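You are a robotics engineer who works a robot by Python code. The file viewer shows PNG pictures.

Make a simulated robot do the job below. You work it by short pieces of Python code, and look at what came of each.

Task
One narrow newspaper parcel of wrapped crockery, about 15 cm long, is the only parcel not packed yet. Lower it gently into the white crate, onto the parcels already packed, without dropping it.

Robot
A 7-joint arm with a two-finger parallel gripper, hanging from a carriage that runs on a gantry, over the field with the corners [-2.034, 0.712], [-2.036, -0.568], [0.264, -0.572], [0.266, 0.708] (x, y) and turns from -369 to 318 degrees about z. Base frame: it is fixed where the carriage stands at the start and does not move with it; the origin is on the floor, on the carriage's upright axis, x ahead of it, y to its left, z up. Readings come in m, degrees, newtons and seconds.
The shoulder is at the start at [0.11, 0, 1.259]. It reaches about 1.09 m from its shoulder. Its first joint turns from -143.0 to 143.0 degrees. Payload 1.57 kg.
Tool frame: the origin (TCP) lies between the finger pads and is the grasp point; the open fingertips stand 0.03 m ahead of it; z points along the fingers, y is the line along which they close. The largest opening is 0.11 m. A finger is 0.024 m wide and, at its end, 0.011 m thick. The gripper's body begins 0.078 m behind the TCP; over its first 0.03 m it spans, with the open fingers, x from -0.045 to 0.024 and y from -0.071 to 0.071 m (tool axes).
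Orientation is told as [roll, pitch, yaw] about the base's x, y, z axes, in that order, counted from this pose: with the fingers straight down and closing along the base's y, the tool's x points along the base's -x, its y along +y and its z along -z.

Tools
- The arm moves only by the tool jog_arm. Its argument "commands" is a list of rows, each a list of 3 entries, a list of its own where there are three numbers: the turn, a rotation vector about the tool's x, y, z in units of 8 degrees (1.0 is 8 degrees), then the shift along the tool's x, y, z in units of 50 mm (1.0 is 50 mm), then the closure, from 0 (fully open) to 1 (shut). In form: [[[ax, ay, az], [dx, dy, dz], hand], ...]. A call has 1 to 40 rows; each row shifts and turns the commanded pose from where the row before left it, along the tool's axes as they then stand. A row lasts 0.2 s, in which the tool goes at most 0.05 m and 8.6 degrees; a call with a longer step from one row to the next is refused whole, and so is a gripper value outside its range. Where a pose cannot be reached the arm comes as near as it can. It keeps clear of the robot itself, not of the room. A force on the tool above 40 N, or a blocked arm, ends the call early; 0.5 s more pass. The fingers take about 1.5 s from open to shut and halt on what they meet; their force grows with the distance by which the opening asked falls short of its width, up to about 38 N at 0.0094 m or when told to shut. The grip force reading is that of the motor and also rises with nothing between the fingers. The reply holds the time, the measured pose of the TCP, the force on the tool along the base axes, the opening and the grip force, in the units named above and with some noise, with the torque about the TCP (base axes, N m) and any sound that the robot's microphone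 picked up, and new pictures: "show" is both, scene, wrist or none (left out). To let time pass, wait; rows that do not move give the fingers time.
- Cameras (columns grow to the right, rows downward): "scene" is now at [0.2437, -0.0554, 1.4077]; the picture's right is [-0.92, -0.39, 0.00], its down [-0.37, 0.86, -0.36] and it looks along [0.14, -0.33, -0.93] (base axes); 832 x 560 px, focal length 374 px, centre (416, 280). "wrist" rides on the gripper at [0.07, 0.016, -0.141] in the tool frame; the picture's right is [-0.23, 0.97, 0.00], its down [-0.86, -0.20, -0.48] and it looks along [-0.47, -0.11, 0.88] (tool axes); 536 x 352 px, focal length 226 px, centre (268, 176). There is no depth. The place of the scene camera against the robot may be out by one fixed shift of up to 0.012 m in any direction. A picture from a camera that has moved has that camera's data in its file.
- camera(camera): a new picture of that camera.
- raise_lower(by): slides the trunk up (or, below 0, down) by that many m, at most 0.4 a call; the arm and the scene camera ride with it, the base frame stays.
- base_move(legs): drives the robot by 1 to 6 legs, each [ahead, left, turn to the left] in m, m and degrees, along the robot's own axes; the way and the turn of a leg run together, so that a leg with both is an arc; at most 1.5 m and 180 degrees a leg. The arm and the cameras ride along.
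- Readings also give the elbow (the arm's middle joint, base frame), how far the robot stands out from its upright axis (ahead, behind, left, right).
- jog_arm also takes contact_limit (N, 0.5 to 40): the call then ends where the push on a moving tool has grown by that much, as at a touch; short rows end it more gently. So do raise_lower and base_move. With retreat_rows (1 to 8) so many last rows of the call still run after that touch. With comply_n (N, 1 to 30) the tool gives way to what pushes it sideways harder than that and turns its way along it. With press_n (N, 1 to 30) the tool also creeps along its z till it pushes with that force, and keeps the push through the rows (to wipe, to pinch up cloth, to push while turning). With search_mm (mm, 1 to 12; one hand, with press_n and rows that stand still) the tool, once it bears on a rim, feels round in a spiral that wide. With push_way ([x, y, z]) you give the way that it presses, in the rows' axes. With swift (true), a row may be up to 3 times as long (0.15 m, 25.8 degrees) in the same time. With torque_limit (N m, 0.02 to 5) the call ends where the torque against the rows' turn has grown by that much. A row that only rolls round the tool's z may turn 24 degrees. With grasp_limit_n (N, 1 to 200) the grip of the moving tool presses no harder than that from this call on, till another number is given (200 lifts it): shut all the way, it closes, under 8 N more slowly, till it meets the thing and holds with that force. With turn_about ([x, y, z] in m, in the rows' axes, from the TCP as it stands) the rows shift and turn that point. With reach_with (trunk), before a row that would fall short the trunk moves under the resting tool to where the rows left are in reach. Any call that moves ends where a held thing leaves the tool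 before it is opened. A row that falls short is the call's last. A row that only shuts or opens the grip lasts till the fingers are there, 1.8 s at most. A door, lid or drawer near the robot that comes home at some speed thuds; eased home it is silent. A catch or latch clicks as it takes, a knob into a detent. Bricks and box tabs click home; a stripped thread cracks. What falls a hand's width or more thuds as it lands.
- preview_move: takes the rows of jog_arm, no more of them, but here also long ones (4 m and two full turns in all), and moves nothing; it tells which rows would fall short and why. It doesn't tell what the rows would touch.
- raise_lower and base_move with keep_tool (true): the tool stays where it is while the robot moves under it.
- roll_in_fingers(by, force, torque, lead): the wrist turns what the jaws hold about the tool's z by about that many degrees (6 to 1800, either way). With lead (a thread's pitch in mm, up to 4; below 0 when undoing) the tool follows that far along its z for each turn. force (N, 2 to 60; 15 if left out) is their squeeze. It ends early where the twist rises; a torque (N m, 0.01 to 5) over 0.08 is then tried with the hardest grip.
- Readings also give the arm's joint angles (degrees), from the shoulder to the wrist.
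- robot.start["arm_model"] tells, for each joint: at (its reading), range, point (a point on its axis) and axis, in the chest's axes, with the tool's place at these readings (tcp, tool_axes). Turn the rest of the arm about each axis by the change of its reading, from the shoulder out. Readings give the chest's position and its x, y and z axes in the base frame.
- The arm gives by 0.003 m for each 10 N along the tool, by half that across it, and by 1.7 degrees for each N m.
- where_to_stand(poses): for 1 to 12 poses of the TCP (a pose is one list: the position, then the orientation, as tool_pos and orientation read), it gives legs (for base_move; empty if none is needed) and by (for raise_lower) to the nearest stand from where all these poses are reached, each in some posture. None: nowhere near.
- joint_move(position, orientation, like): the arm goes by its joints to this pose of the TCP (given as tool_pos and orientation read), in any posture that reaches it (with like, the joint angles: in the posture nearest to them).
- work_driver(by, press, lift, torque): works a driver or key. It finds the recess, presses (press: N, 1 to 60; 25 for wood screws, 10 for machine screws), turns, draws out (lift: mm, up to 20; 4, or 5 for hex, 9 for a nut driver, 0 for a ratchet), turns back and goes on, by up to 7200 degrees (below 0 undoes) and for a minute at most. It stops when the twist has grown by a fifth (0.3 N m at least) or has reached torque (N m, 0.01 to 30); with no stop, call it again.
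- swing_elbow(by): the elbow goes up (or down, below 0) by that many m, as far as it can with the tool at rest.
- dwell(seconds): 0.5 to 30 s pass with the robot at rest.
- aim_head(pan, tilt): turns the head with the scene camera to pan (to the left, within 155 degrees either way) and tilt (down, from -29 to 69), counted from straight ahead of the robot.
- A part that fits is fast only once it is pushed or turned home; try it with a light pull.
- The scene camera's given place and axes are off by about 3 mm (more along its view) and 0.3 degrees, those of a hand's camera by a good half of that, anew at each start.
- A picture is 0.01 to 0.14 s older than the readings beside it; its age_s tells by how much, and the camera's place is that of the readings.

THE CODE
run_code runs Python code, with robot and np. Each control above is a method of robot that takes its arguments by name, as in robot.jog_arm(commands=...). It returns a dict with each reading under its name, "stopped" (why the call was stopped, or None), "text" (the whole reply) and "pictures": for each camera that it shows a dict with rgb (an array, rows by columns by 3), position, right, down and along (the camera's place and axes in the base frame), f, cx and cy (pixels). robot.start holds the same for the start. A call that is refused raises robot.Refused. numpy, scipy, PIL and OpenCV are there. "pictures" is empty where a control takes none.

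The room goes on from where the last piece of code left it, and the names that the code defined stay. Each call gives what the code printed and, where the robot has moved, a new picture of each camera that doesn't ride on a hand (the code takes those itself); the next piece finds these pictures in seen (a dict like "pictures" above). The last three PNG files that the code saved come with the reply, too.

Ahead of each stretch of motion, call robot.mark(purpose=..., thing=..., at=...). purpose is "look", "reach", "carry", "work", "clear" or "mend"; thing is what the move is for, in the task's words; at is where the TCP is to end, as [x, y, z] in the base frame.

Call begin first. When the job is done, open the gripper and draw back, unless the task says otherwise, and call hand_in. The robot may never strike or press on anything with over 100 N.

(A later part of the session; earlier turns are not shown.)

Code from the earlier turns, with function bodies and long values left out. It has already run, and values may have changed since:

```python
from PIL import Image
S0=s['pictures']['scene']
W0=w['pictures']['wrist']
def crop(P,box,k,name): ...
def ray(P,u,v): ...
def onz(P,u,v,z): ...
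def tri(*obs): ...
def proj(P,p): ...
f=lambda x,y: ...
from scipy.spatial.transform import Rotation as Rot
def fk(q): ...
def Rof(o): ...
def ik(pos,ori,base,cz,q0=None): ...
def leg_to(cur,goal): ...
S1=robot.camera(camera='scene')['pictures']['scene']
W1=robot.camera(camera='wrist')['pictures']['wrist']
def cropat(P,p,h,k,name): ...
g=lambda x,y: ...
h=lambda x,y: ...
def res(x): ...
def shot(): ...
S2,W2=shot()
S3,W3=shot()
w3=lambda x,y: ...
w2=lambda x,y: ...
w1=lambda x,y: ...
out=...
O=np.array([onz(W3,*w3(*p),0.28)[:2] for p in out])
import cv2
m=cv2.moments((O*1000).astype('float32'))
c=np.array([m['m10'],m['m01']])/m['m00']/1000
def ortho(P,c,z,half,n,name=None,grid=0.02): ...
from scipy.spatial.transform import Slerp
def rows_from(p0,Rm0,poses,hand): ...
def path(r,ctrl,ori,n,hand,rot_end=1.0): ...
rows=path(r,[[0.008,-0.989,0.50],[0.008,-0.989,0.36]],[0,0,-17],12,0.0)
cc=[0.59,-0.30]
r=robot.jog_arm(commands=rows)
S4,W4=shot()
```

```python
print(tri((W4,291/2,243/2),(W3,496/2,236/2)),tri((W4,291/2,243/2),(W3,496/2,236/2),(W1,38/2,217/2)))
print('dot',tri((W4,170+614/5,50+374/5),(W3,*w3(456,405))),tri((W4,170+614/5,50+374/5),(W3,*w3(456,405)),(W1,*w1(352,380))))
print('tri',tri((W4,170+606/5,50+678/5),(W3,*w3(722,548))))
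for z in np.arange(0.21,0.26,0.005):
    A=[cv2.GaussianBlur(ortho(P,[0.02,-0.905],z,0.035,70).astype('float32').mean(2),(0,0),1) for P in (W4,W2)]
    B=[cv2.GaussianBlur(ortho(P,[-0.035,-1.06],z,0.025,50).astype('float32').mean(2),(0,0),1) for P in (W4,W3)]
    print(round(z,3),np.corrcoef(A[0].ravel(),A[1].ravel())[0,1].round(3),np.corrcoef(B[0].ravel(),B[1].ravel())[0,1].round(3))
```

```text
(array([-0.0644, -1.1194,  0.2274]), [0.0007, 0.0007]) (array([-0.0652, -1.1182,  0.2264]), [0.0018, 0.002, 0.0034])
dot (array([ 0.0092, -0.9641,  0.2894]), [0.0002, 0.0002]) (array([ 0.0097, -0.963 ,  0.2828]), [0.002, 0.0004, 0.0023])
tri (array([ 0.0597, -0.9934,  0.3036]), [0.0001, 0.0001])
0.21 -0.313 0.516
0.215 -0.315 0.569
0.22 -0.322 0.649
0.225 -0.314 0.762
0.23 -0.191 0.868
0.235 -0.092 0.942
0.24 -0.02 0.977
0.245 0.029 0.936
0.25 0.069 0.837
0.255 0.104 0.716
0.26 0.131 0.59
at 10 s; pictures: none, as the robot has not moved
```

```python
robot.mark(purpose='reach',thing='newspaper parcel',at=[0.008,-0.989,0.277])
r0=dict(r);r0['tool_pos']=[0.0062,-0.9892,0.3596];r0['orientation']=[0,0,-17]
rows=path(r0,[[0.008,-0.989,0.277]],[0,0,-17],7,np.linspace(0.02,0.12,7))
r=robot.jog_arm(commands=rows);print(r['text'])
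if not r['stopped'] and abs(r['force'][2])<4:
    r=robot.jog_arm(commands=[[[0,0,0],[0,0,0],1.0]]*3,grasp_limit_n=20);print(r['text'])
S5,W5=shot();crop(W5,(0,0,536,352),2,'a.png')
```

```text
time: 12.0
tool_pos: [0.0082, -0.9896, 0.2779]
orientation: [-0.1, 0.1, -17.2]
force: [0.8, 0.0, 0.1]
torque: [0.02, -0.01, -0.01]
width: 0.0983
grasp_force: 0.1
joint angles: [-18.0, -3.7, 23.4, 20.3, 48.1, -24.3, -52.9]
elbow: [-0.0584, -0.8059, 0.6486]
joints allow a turn about the tool's z of: [300.0, -200.0]
trunk travel left (down, up): [-0.002, 0.593]
robot x, y, heading: [0.0616, -0.5691, -81.6]
stands out: [0.474, 0.14, 0.1, 0.223]
chest position: [0.0599, -0.5687, 1.0642]
chest axes: [[0.1443, -0.9895, 0.0001], [0.9895, 0.1443, 0.0], [0.0, 0.0001, 1.0]]
head pan, tilt: [-66.9, 68.8]
time: 14.4
tool_pos: [0.0084, -0.9891, 0.278]
orientation: [-0.1, 0.2, -17.1]
force: [-0.8, 0.0, 0.4]
mean force: [-0.05, -0.15, -0.03]
torque: [-0.04, -0.01, -0.02]
width: 0.0675
grasp_force: 17.9
joint angles: [-18.0, -3.7, 23.3, 20.4, 48.1, -24.3, -52.8]
elbow: [-0.0584, -0.8059, 0.6486]
joints allow a turn about the tool's z of: [300.0, -200.0]
trunk travel left (down, up): [-0.002, 0.593]
robot x, y, heading: [0.0616, -0.5691, -81.6]
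stands out: [0.469, 0.14, 0.1, 0.223]
chest position: [0.0599, -0.5685, 1.0642]
chest axes: [[0.1443, -0.9895, -0.0001], [0.9895, 0.1443, 0.0], [0.0, -0.0001, 1.0]]
head pan, tilt: [-66.9, 68.8]
at 14 s; pictures: scene, a.png
```

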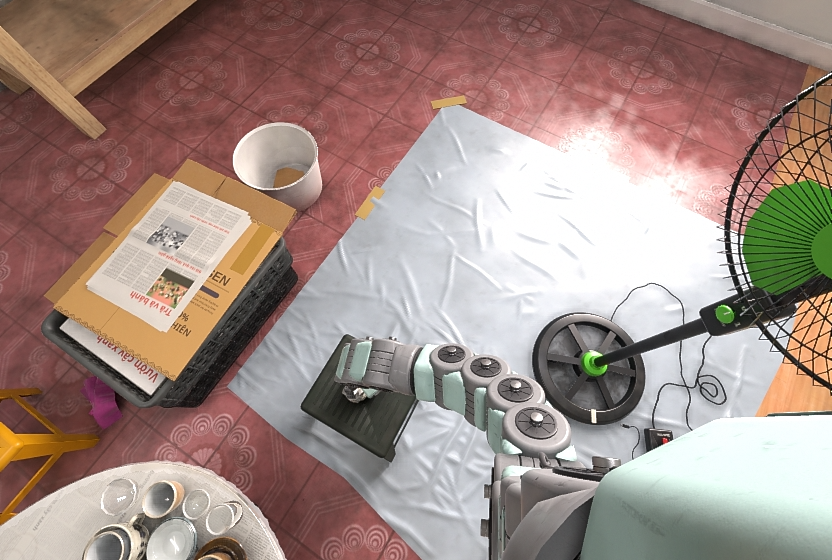

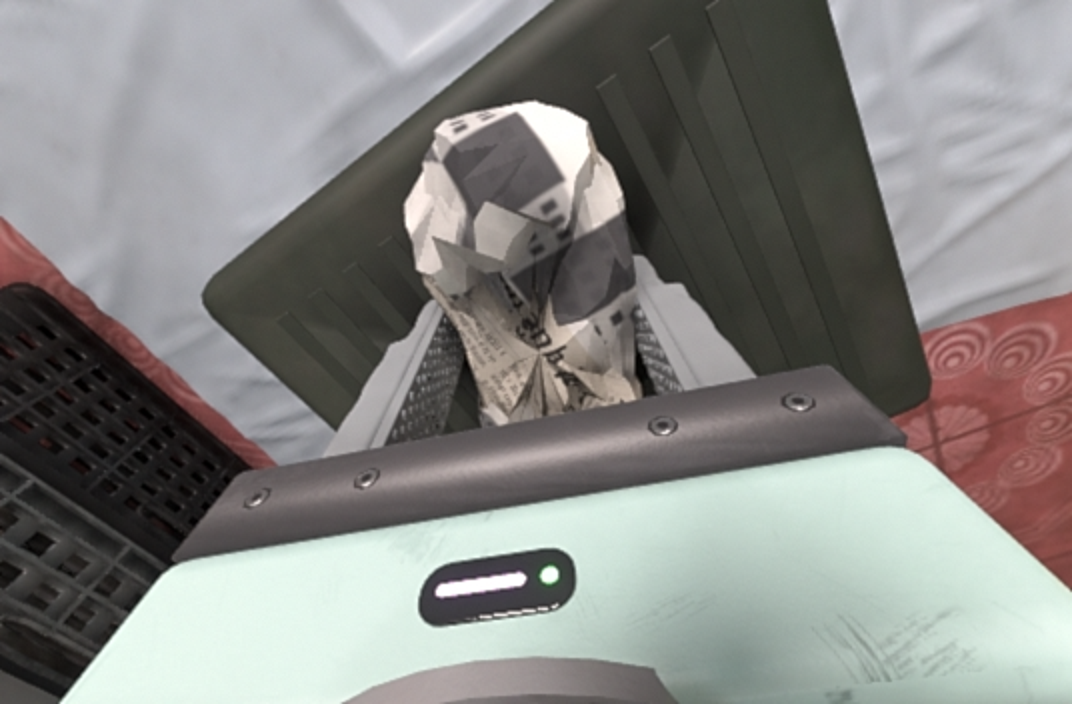

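```python
robot.mark(purpose='carry',thing='newspaper parcel',at=[0.585,-0.335,0.45])
p0=np.array(r['tool_pos']);poses=[];n=16
for i in range(1,n+1):
    t=i/n;s=0.15*t+0.85*(3*t*t-2*t**3);tr=max(0,(t-0.2)/0.8);sr=0.35*tr+0.65*(3*tr*tr-2*tr**3)
    poses.append((p0+np.array([0,-0.01*sr,(0.53-p0[2])*s]),Rof([0,0,-17.1+(-81.6+17.1)*sr])))
rows=rows_from(p0,Rof([0,0,-17.1]),poses,1.0)
pv=robot.preview_move(commands=rows)['text'];print(pv)
if pv.startswith('every'):
    r=robot.jog_arm(commands=rows);print(r['text'])
S6,W6=shot();crop(W6,(0,0,536,352),2,'a.png')
```

```text
every row is in reach
time: 18.1
tool_pos: [0.0072, -0.999, 0.5303]
orientation: [0.0, 0.1, -81.5]
force: [-0.3, 0.3, -1.9]
torque: [0.03, -0.01, 0.02]
width: 0.0675
grasp_force: 18.8
joint angles: [23.5, 2.2, 32.8, 35.1, 79.3, -37.7, 25.9]
elbow: [-0.1155, -0.8198, 0.7824]
joints allow a turn about the tool's z of: [140.0, -200.0]
trunk travel left (down, up): [-0.002, 0.593]
robot x, y, heading: [0.0616, -0.5691, -81.6]
stands out: [0.484, 0.14, 0.1, 0.284]
chest position: [0.0598, -0.5685, 1.0642]
chest axes: [[0.1443, -0.9895, -0.0001], [0.9895, 0.1443, 0.0], [0.0, -0.0001, 1.0]]
head pan, tilt: [-66.9, 68.8]
at 18 s; pictures: scene, a.png
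```

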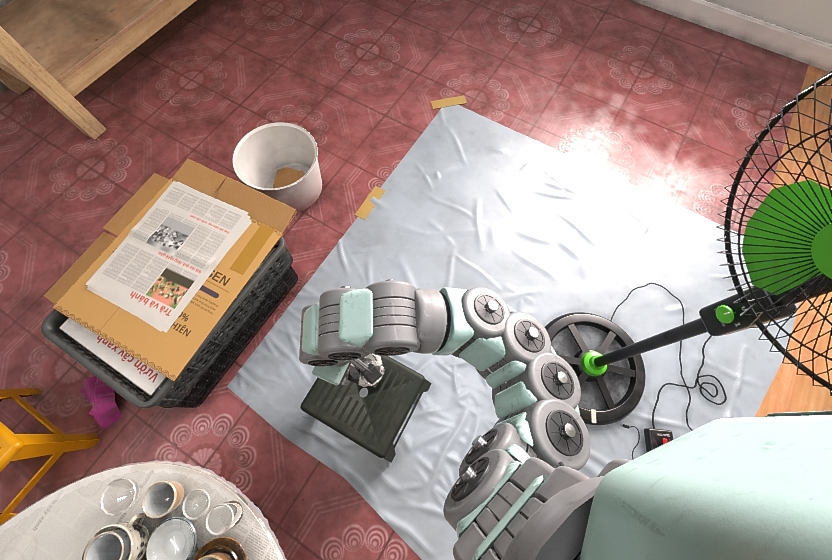

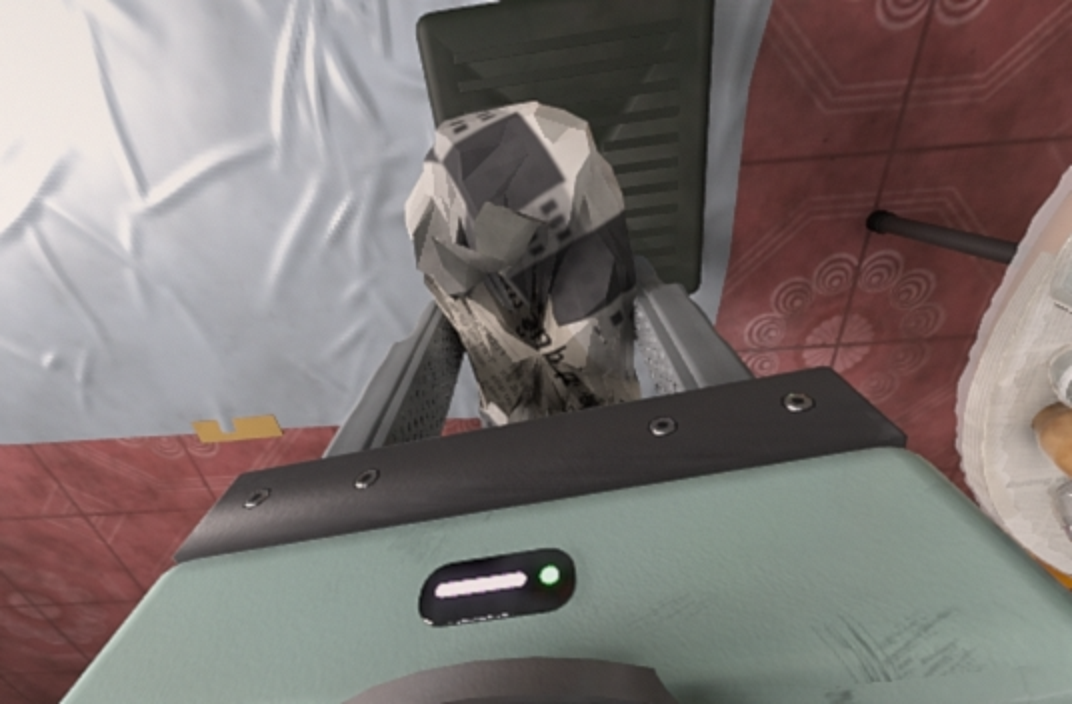

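```python
tops=[tri((S0,403,122),(S1,242,297)),tri((S0,350,167),(S1,219,391)),tri((S0,461,75),(S1,263,203))];print(tops)
robot.mark(purpose='carry',thing='newspaper parcel',at=[0.585,-0.335,0.45])
r=robot.raise_lower(by=0.11);print(r['tool_pos'],r['stopped'],r['width'])
if not r['stopped'] and max(t[0][2] for t in tops)<0.53:
    L=leg_to(np.array([0.0616,-0.5691,-81.6]),[0.13,-0.375,0]);print(L)
    r=robot.base_move(legs=[L]);print(r['text'])
S7,W7=shot();crop(W7,(0,0,536,352),2,'a.png')
ortho(W7,cc,0.42,0.26,800,'b.png',0.05);ortho(S7,cc,0.42,0.26,800,'c.png',0.05)
```

```text
[(array([ 0.6635, -0.9241,  0.4154]), [0.0002, 0.0002]), (array([ 0.7507, -0.6878,  0.414 ]), [0.0043, 0.0043]), (array([ 0.5637, -1.2253,  0.3991]), [0.0001, 0.0001])]
[0.0076, -0.9988, 0.6404] None 0.0675
[-0.08178961525718714, 0.2088337794714609, 81.6]
time: 24.0
tool_pos: [0.548, -0.4802, 0.6407]
orientation: [-0.1, -0.1, 1.4]
force: [-1.2, -0.2, -0.7]
torque: [-0.01, 0.03, 0.0]
width: 0.0675
grasp_force: 18.4
joint angles: [23.5, 2.2, 33.1, 35.1, 79.6, -37.5, 26.0]
elbow: [0.3515, -0.5815, 0.8922]
trunk travel left (down, up): [-0.112, 0.483]
robot x, y, heading: [0.129, -0.3747, 1.2]
stands out: [0.484, 0.14, 0.1, 0.284]
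chest position: [0.1263, -0.3732, 1.1734]
chest axes: [[0.9998, 0.0187, 0.0], [-0.0187, 0.9998, -0.0001], [0.0, 0.0001, 1.0]]
head pan, tilt: [-66.9, 68.8]
at 24 s; pictures: scene, a.png, b.png, c.png
```

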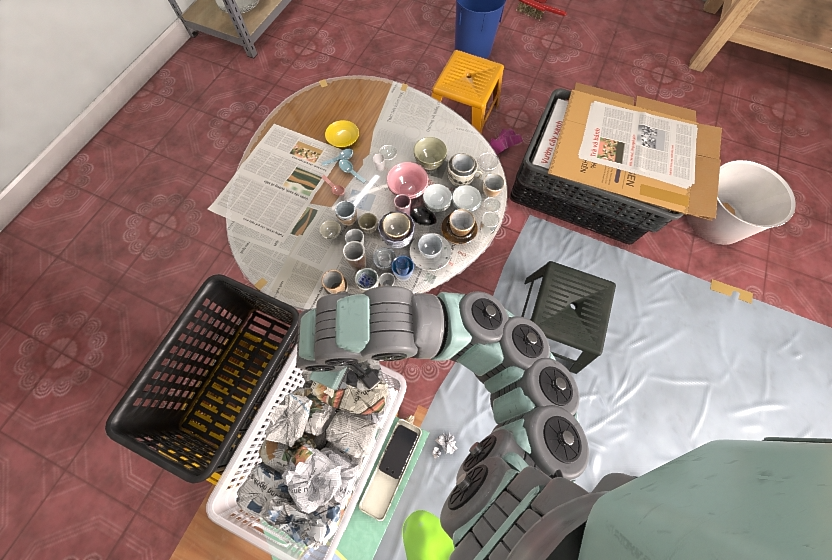

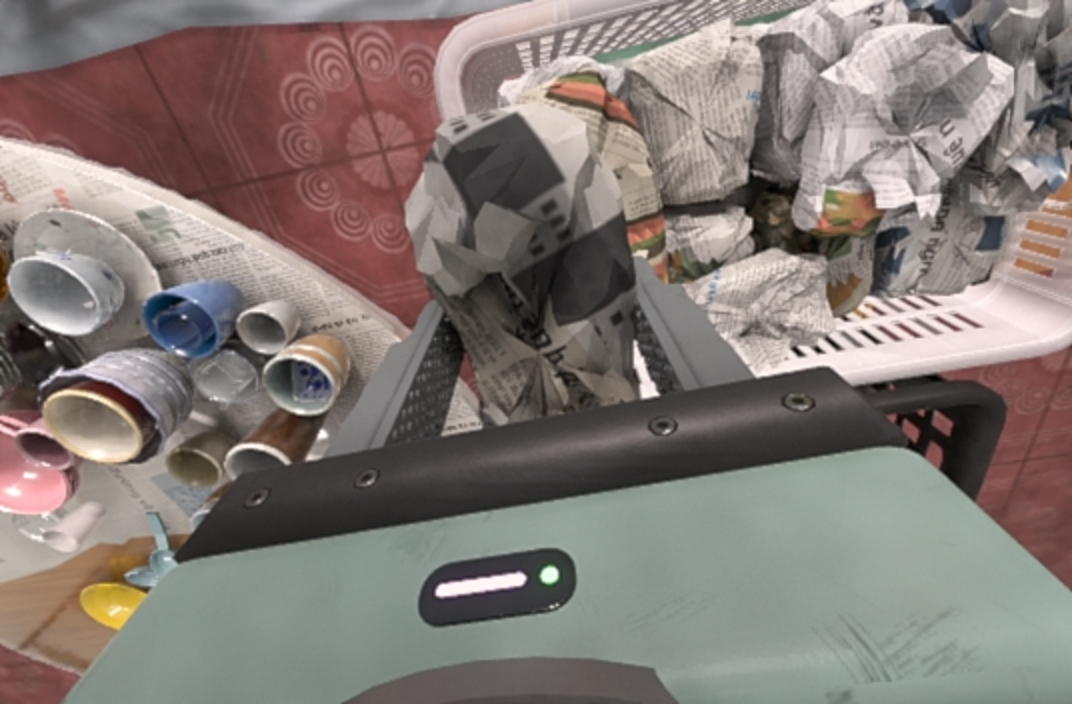

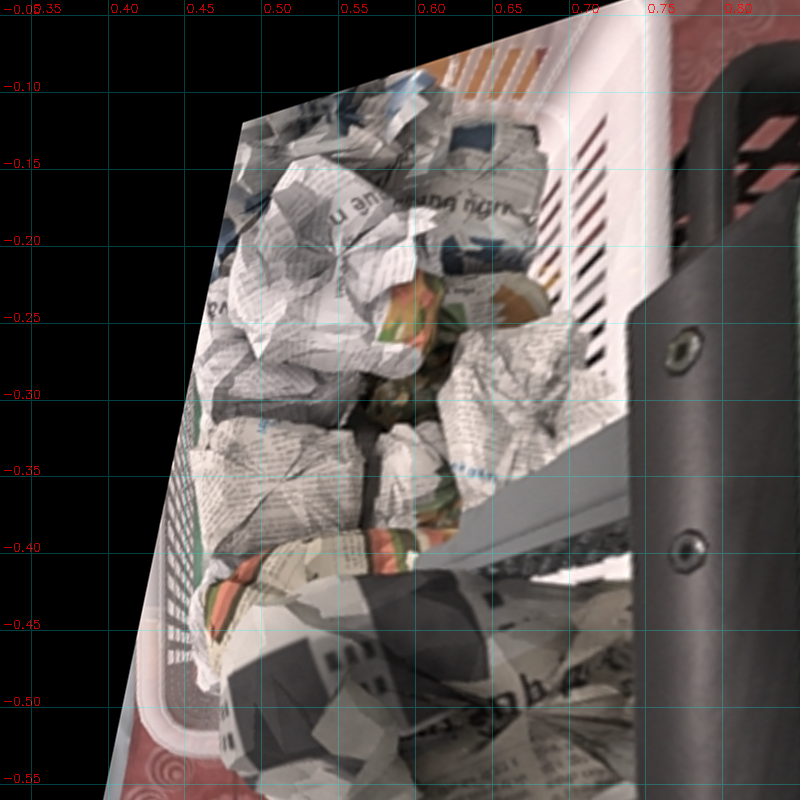

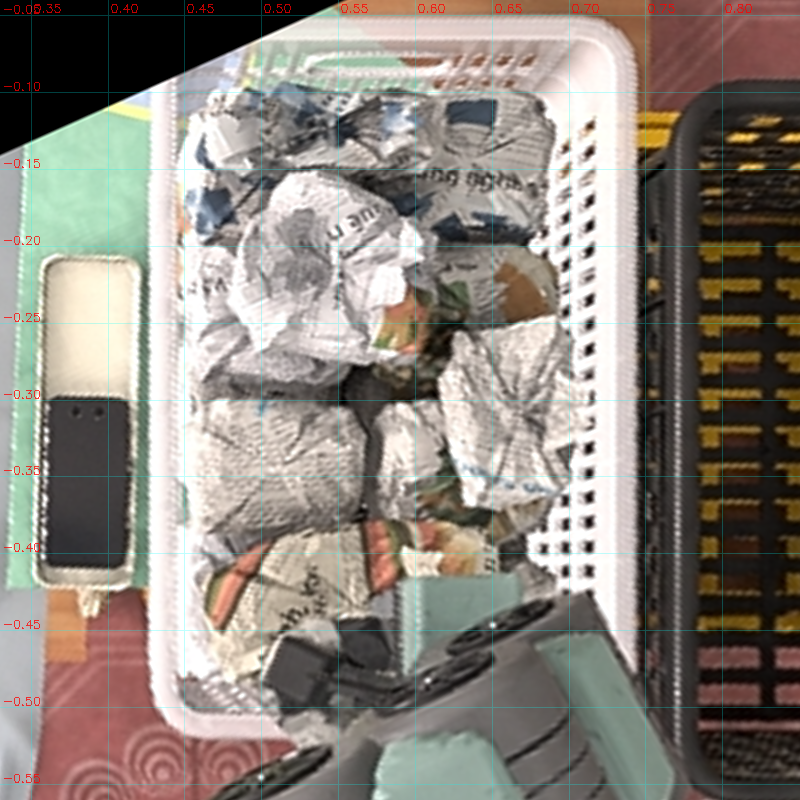

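```python
def avg(cam,k=5):
    Ps=[robot.camera(camera=cam)['pictures'][cam] for _ in range(k)];P=dict(Ps[0])
    P['rgb']=np.mean([np.asarray(p['rgb'],float) for p in Ps],0).round().astype('uint8')
    for key in ('position','right','down','along'): P[key]=np.mean([p[key] for p in Ps],0)
    return P
S7=avg('scene');W7=avg('wrist')
c2=[0.58,-0.29];half=0.22;N=221
def ncc(a,b,s=4):
    G=lambda x:cv2.GaussianBlur(x,(0,0),s)
    ma,mb=G(a),G(b);return (G(a*b)-ma*mb).sum(2)/np.sqrt(((G(a*a)-ma*ma).sum(2)+30)*((G(b*b)-mb*mb).sum(2)+30))
zs=np.arange(0.26,0.52,0.003)
def vol(Pa,Pb,s=4):
    return np.array([ncc(*[cv2.GaussianBlur(ortho(P,c2,z,half,N).astype('float32'),(0,0),0.8) for P in (Pa,Pb)],s) for z in zs])
V1=vol(W0,W7);V2=vol(S7,W7);V3=vol(S7,W0)
def showh(V,thr,name):
    H=zs[V.argmax(0)];Q=V.max(0)
    col=cv2.applyColorMap(np.clip((H-0.28)/0.22*255,0,255).astype('uint8'),cv2.COLORMAP_JET)[...,::-1].copy();col[Q<thr]=0
    im=cv2.addWeighted(cv2.resize(col,(1000,1000),interpolation=cv2.INTER_NEAREST),0.45,ortho(S7,c2,0.41,half,1000),0.55,0)
    for i in range(0,N,10):
        cv2.putText(im,'%.2f'%(c2[0]-half+i*0.002),(int(i*1000/N)-12,12),0,0.4,(255,255,0),1);cv2.putText(im,'%.2f'%(c2[1]+half-i*0.002),(0,int(i*1000/N)+4),0,0.4,(255,255,0),1)
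        for j in range(10,N,10):
            if Q[i,j]>thr and i>0: cv2.putText(im,'%d'%round(H[i,j]*1000),(int(j*1000/N)-12,int(i*1000/N)+4),0,0.42,(255,255,255),1)
    Image.fromarray(im).save(name);return H,Q
H1,Q1=showh(V1,0.55,'a.png');H2,Q2=showh(V2,0.55,'b.png');H3,Q3=showh(V3,0.55,'c.png')
```

```text
at 24 s; pictures: a.png, b.png, c.png
```

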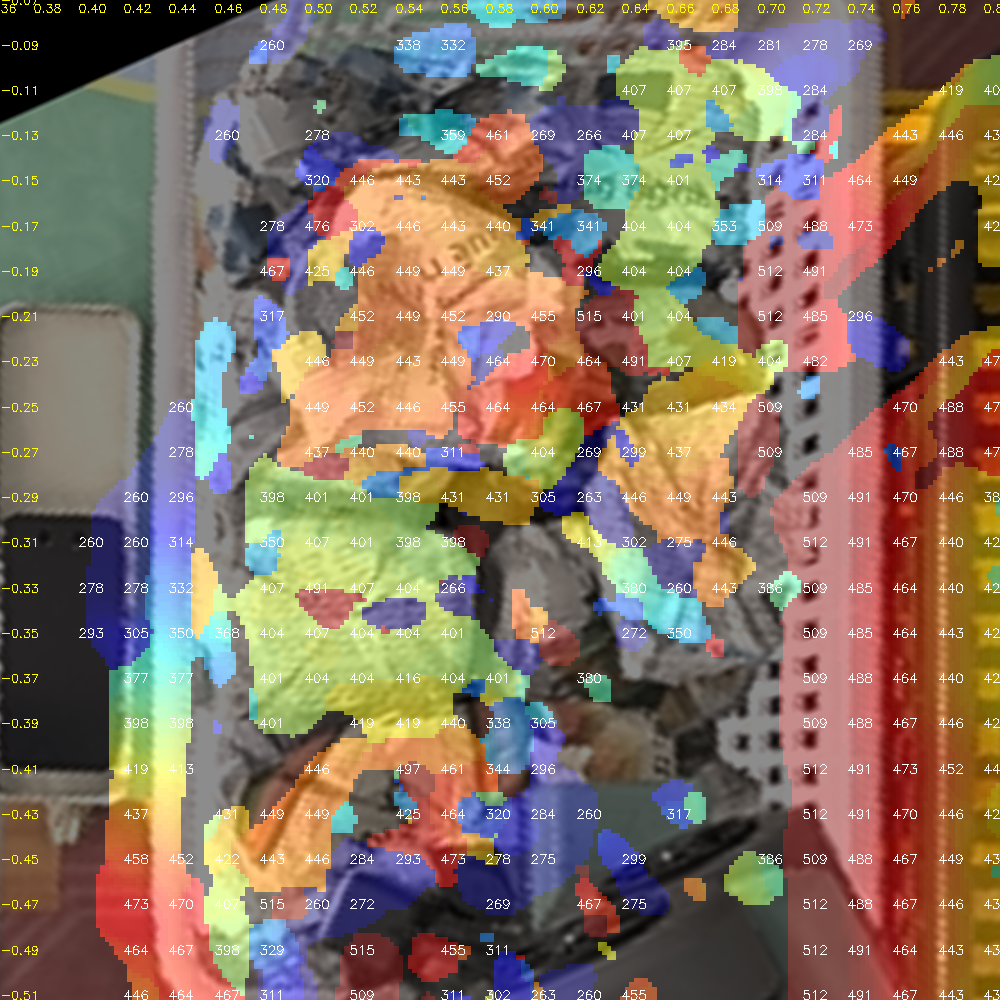

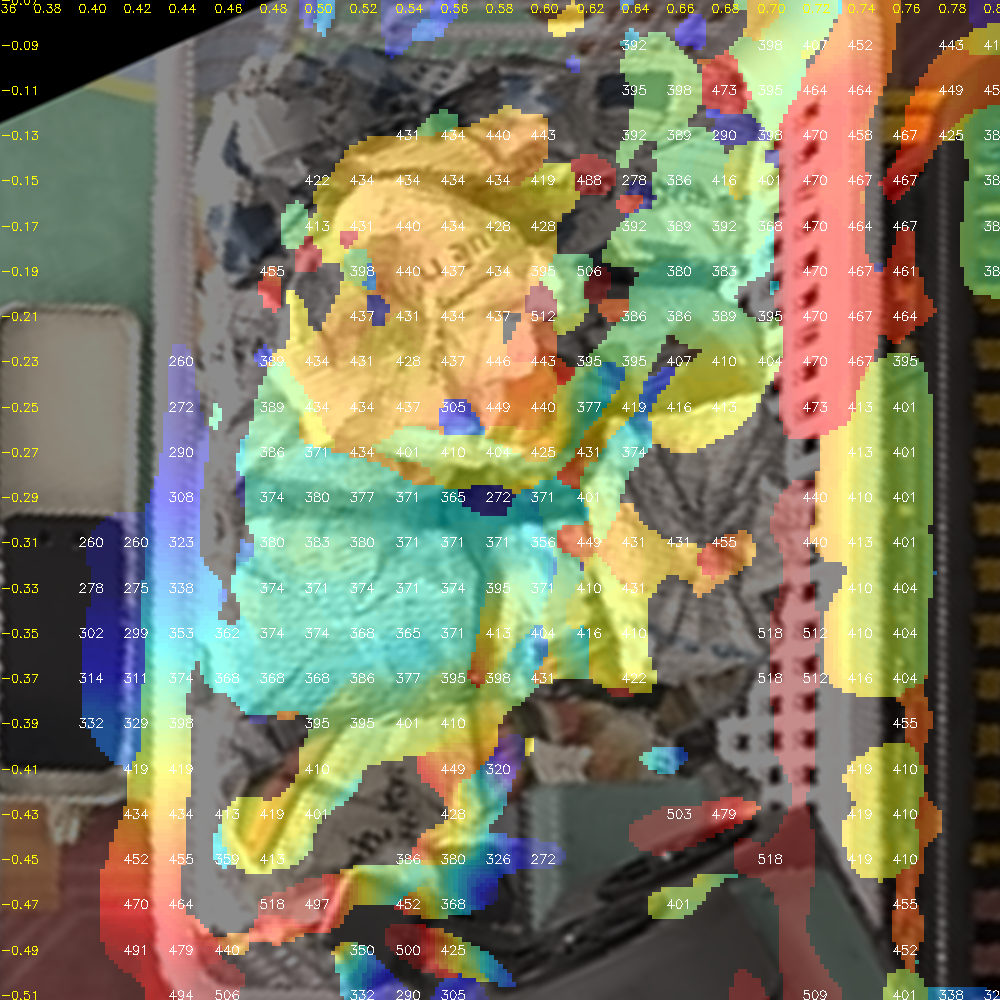

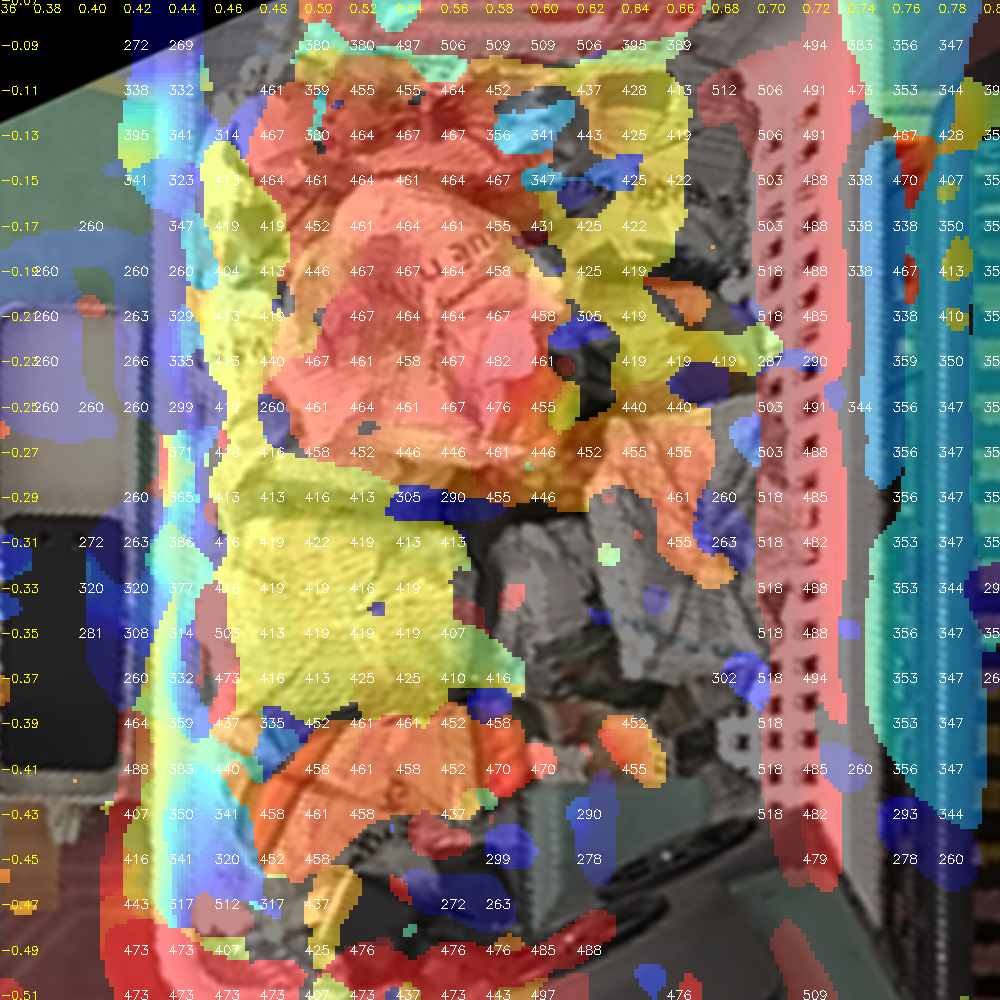

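```python
robot.mark(purpose='carry',thing='newspaper parcel',at=[0.532,-0.336,0.447])
rows=path(r,[[0.532,-0.336,0.635],[0.532,-0.336,0.515]],[0,0,0],13,1.0)
pv=robot.preview_move(commands=rows+[[[0,0,0],[0,0,0.4],1]]*4)['text'];print(pv)
if pv.startswith('every'):
    r=robot.jog_arm(commands=rows);print(r['text'])
S8=avg('scene',3);W8=avg('wrist',3);crop(W8,(0,0,536,352),2,'a.png')
ortho(W8,[0.55,-0.335],0.43,0.15,900,'b.png',0.02);ortho(W7,[0.55,-0.335],0.43,0.15,900,'c.png',0.02)
```

```text
every row is in reach
time: 27.0
tool_pos: [0.5298, -0.3342, 0.5153]
orientation: [0.3, 0.1, 0.0]
force: [-0.8, 0.4, -0.9]
torque: [-0.02, -0.01, 0.0]
width: 0.0675
grasp_force: 18.4
joint angles: [-17.1, -3.9, 29.8, 30.8, 58.5, -31.9, 46.4]
elbow: [0.3808, -0.4923, 0.8191]
joints allow a turn about the tool's z of: [150.0, -220.0]
trunk travel left (down, up): [-0.112, 0.483]
robot x, y, heading: [0.129, -0.3746, 1.2]
stands out: [0.471, 0.14, 0.1, 0.222]
chest position: [0.1261, -0.373, 1.1731]
chest axes: [[0.9998, 0.0189, -0.0001], [-0.0189, 0.9998, 0.0], [0.0001, 0.0, 1.0]]
head pan, tilt: [-66.9, 68.8]
at 27 s; pictures: scene, a.png, b.png, c.png
```

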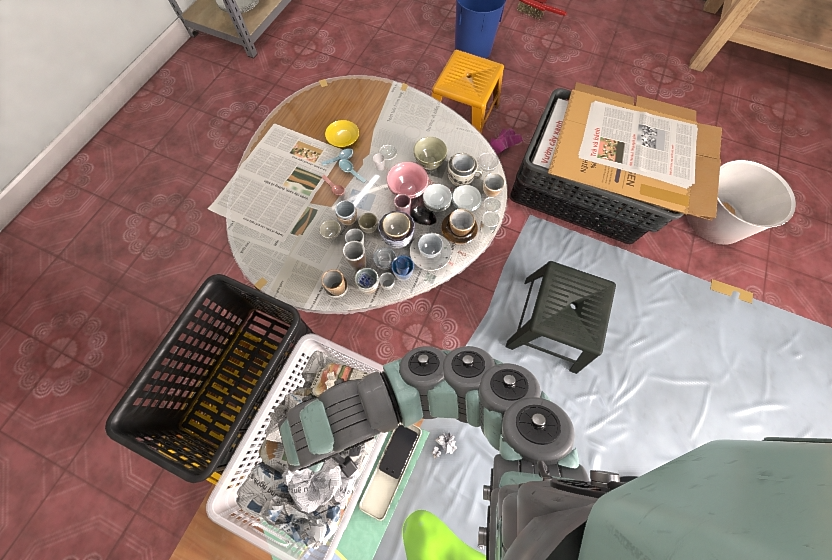

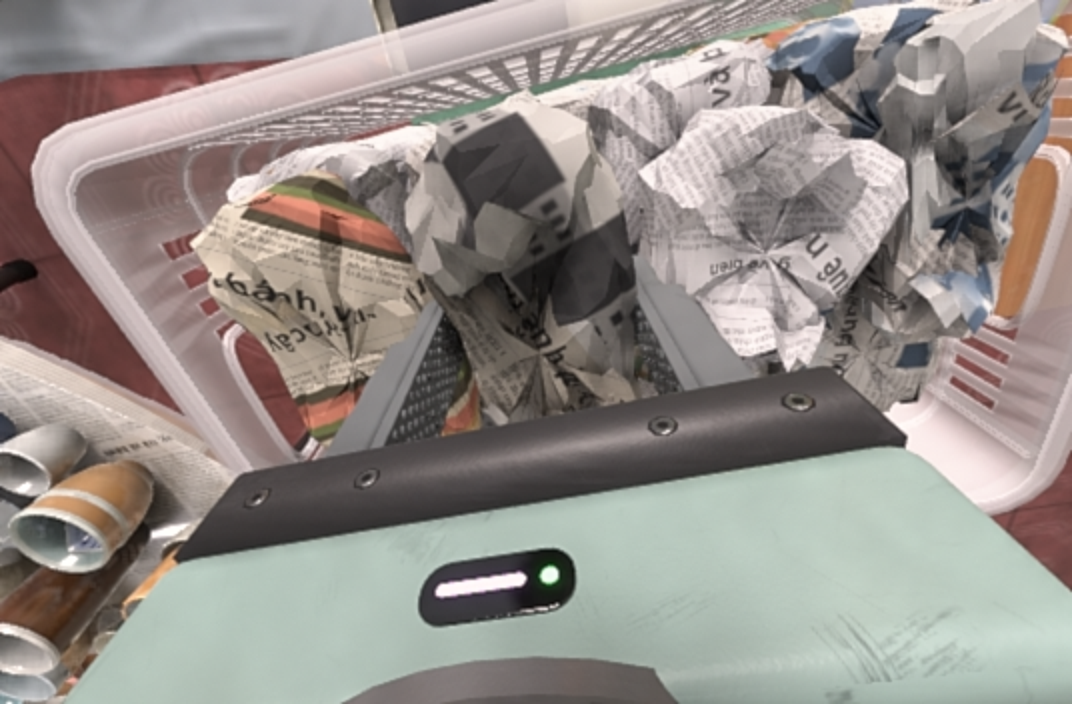

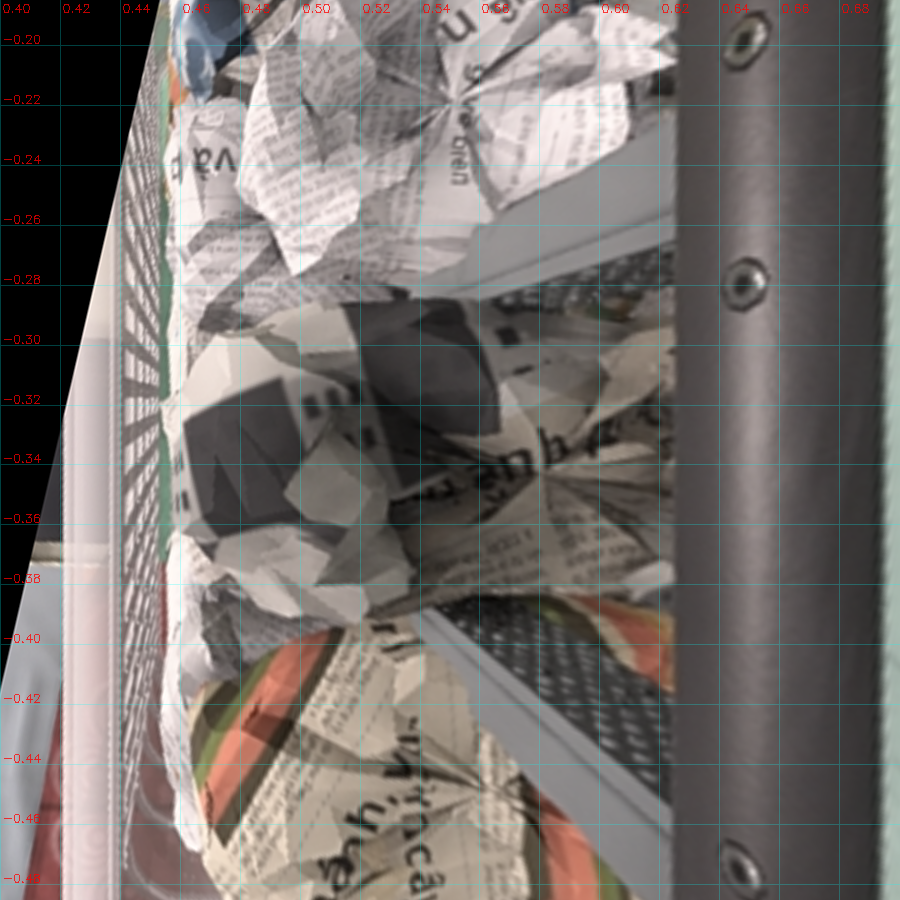

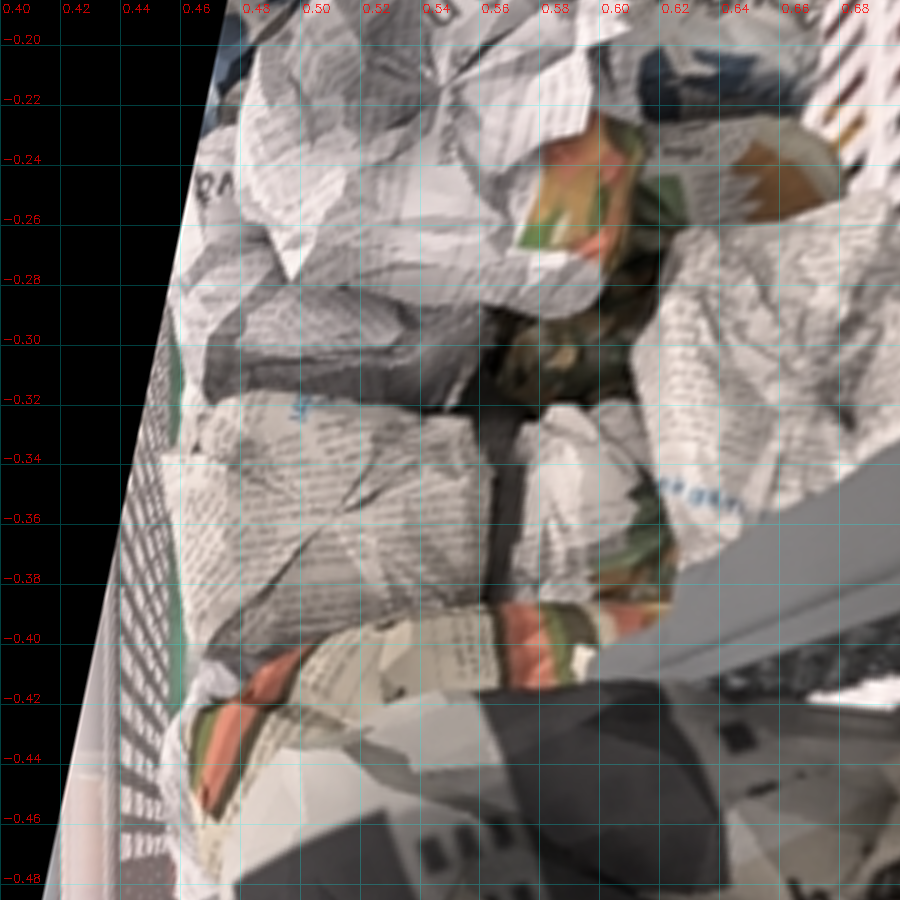

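```python
robot.mark(purpose='carry',thing='newspaper parcel',at=[0.529,-0.336,0.445])
p=np.array(r['tool_pos']);Rn=Rof([0,0,0]);poses=[];z=p[2]
steps=[0.005]*10+[0.003]*3+[0.002]*16
for i,d in enumerate(steps):
    z-=d;t=min(1,(i+1)/6);poses.append((np.array([p[0]+(0.529-p[0])*t,p[1]+(-0.3362-p[1])*t,z]),Rn))
r=robot.jog_arm(commands=rows_from(p,Rn,poses,1.0),contact_limit=2.5);print(r['text'])
S9=avg('scene',3);W9=avg('wrist',3);crop(W9,(0,0,536,352),2,'a.png')
```

```text
time: 31.6
tool_pos: [0.5301, -0.3371, 0.4447]
orientation: [0.2, 0.1, 0.0]
force: [-0.3, -0.2, -0.1]
torque: [-0.01, -0.03, 0.0]
width: 0.0675
grasp_force: 18.5
joint angles: [-31.3, -5.0, 26.5, 26.0, 51.1, -27.9, 43.6]
elbow: [0.3812, -0.4816, 0.7852]
joints allow a turn about the tool's z of: [210.0, -220.0]
trunk travel left (down, up): [-0.112, 0.483]
robot x, y, heading: [0.129, -0.3746, 1.2]
stands out: [0.472, 0.14, 0.104, 0.211]
chest position: [0.1263, -0.3731, 1.1733]
chest axes: [[0.9998, 0.0189, 0.0], [-0.0189, 0.9998, 0.0], [0.0, 0.0, 1.0]]
head pan, tilt: [-66.9, 68.8]
stopped in row 20: the force on the tool changed by as much as was asked; the commanded pose now lies on the row's line, as far along as the tool got
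at 32 s; pictures: scene, a.png
```

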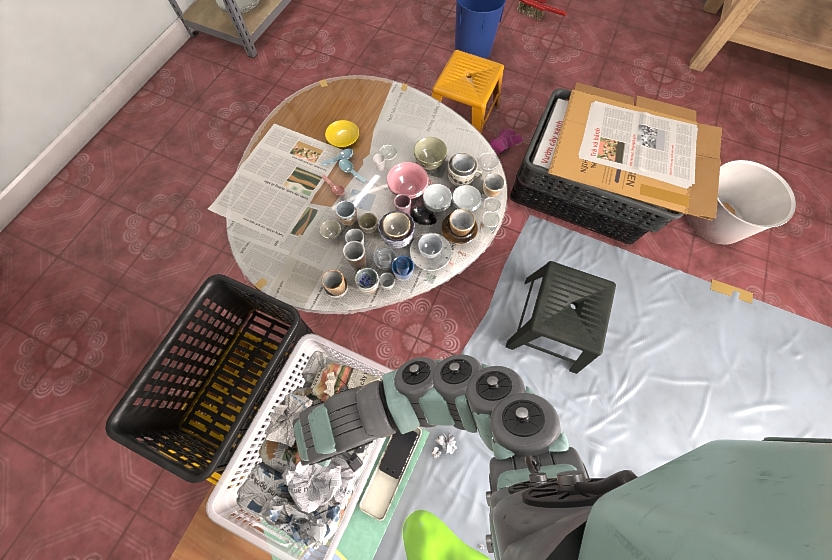

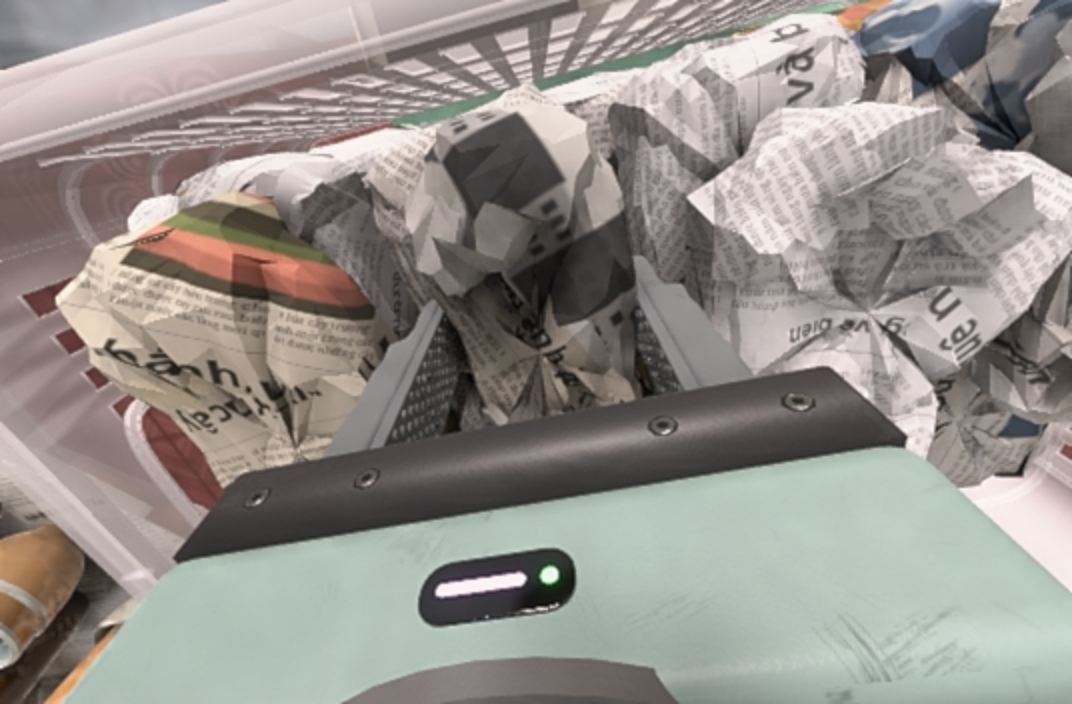

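```python
r=robot.dwell(seconds=0.6);print(r['text'])
```

```text
time: 32.2
tool_pos: [0.5301, -0.3372, 0.4447]
orientation: [0.2, 0.0, 0.0]
force: [-0.8, -0.3, 0.1]
mean force: [-0.02, 0.43, -0.73]
torque: [-0.01, 0.0, 0.01]
width: 0.0675
grasp_force: 18.3
joint angles: [-31.3, -5.0, 26.5, 26.0, 51.1, -27.9, 43.6]
elbow: [0.3812, -0.4816, 0.7852]
trunk travel left (down, up): [-0.112, 0.483]
robot x, y, heading: [0.129, -0.3746, 1.2]
stands out: [0.472, 0.14, 0.104, 0.211]
chest position: [0.1262, -0.3731, 1.1734]
chest axes: [[0.9998, 0.0189, -0.0001], [-0.0189, 0.9998, 0.0], [0.0001, 0.0, 1.0]]
head pan, tilt: [-66.9, 68.8]
at 32 s; pictures: scene
```

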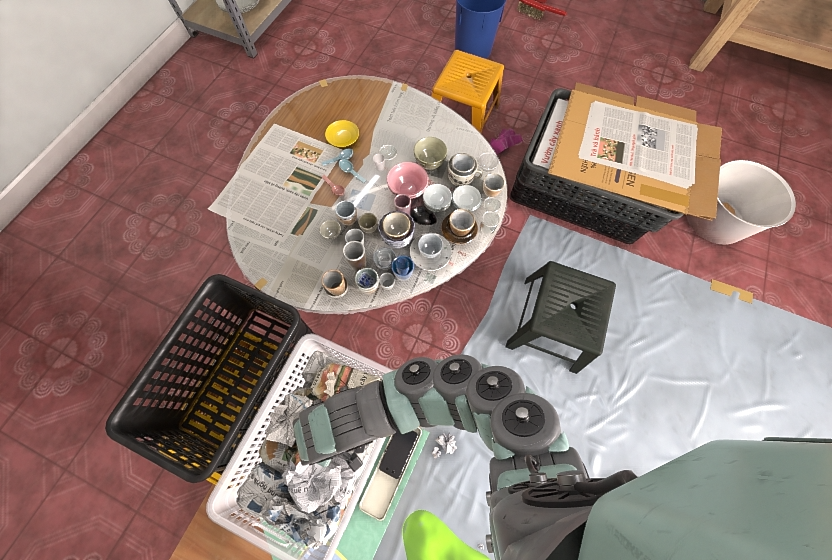

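```python
robot.mark(purpose='carry',thing='newspaper parcel',at=[0.530,-0.337,0.443])
r=robot.jog_arm(commands=[[[0,0,0],[0,0,0.015],1.0]]*2+[[[0,0,0],[0,0,0],1.0]]*4);print(r['text'])
W10=avg('wrist',3);crop(W10,(0,0,536,352),2,'a.png')
```

```text
time: 33.5
tool_pos: [0.5304, -0.3374, 0.4446]
orientation: [0.2, 0.2, 0.0]
force: [-0.9, -0.9, 3.3]
mean force: [0.13, -0.3, 3.66]
torque: [-0.04, 0.02, 0.0]
width: 0.0675
grasp_force: 17.9
joint angles: [-31.3, -5.0, 26.4, 26.0, 51.0, -27.9, 43.6]
elbow: [0.3796, -0.4826, 0.786]
joints allow a turn about the tool's z of: [210.0, -220.0]
trunk travel left (down, up): [-0.112, 0.483]
robot x, y, heading: [0.129, -0.3746, 1.2]
stands out: [0.472, 0.14, 0.104, 0.211]
chest position: [0.1263, -0.3731, 1.1734]
chest axes: [[0.9998, 0.0189, 0.0001], [-0.0189, 0.9998, 0.0], [-0.0001, 0.0, 1.0]]
head pan, tilt: [-66.9, 68.8]
at 34 s; pictures: scene, a.png
```

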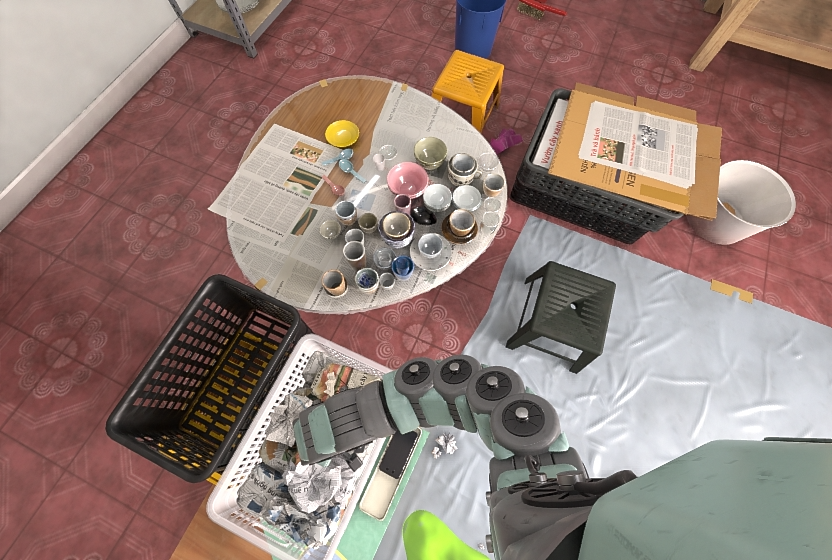

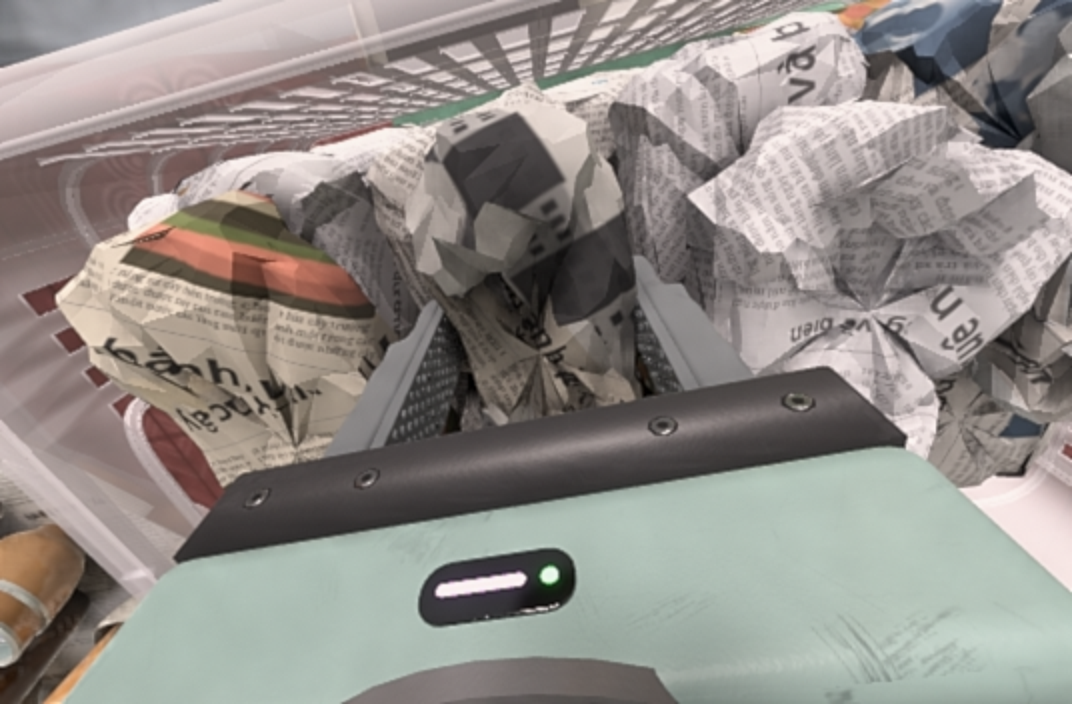

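```python
robot.mark(purpose='clear',thing='newspaper parcel',at=[0.530,-0.337,0.444])
r=robot.jog_arm(commands=[[[0,0,0],[0,0,0],0.29]]*3);print(r['text'])
W11=avg('wrist',3);crop(W11,(0,0,536,352),2,'a.png')
```

```text
time: 35.1
tool_pos: [0.5304, -0.3374, 0.4447]
orientation: [0.3, 0.1, 0.0]
force: [-0.3, -0.5, -0.1]
mean force: [0.19, -0.06, -0.07]
torque: [0.0, 0.01, -0.01]
width: 0.0785
grasp_force: 0.0
joint angles: [-31.2, -5.0, 26.5, 26.0, 51.1, -27.9, 43.5]
elbow: [0.38, -0.4854, 0.7847]
joints allow a turn about the tool's z of: [210.0, -220.0]
trunk travel left (down, up): [-0.112, 0.483]
robot x, y, heading: [0.129, -0.3746, 1.2]
stands out: [0.472, 0.14, 0.104, 0.211]
chest position: [0.1263, -0.3731, 1.1734]
chest axes: [[0.9998, 0.0189, 0.0], [-0.0189, 0.9998, 0.0], [0.0, 0.0, 1.0]]
head pan, tilt: [-66.9, 68.8]
at 35 s; pictures: scene, a.png
```

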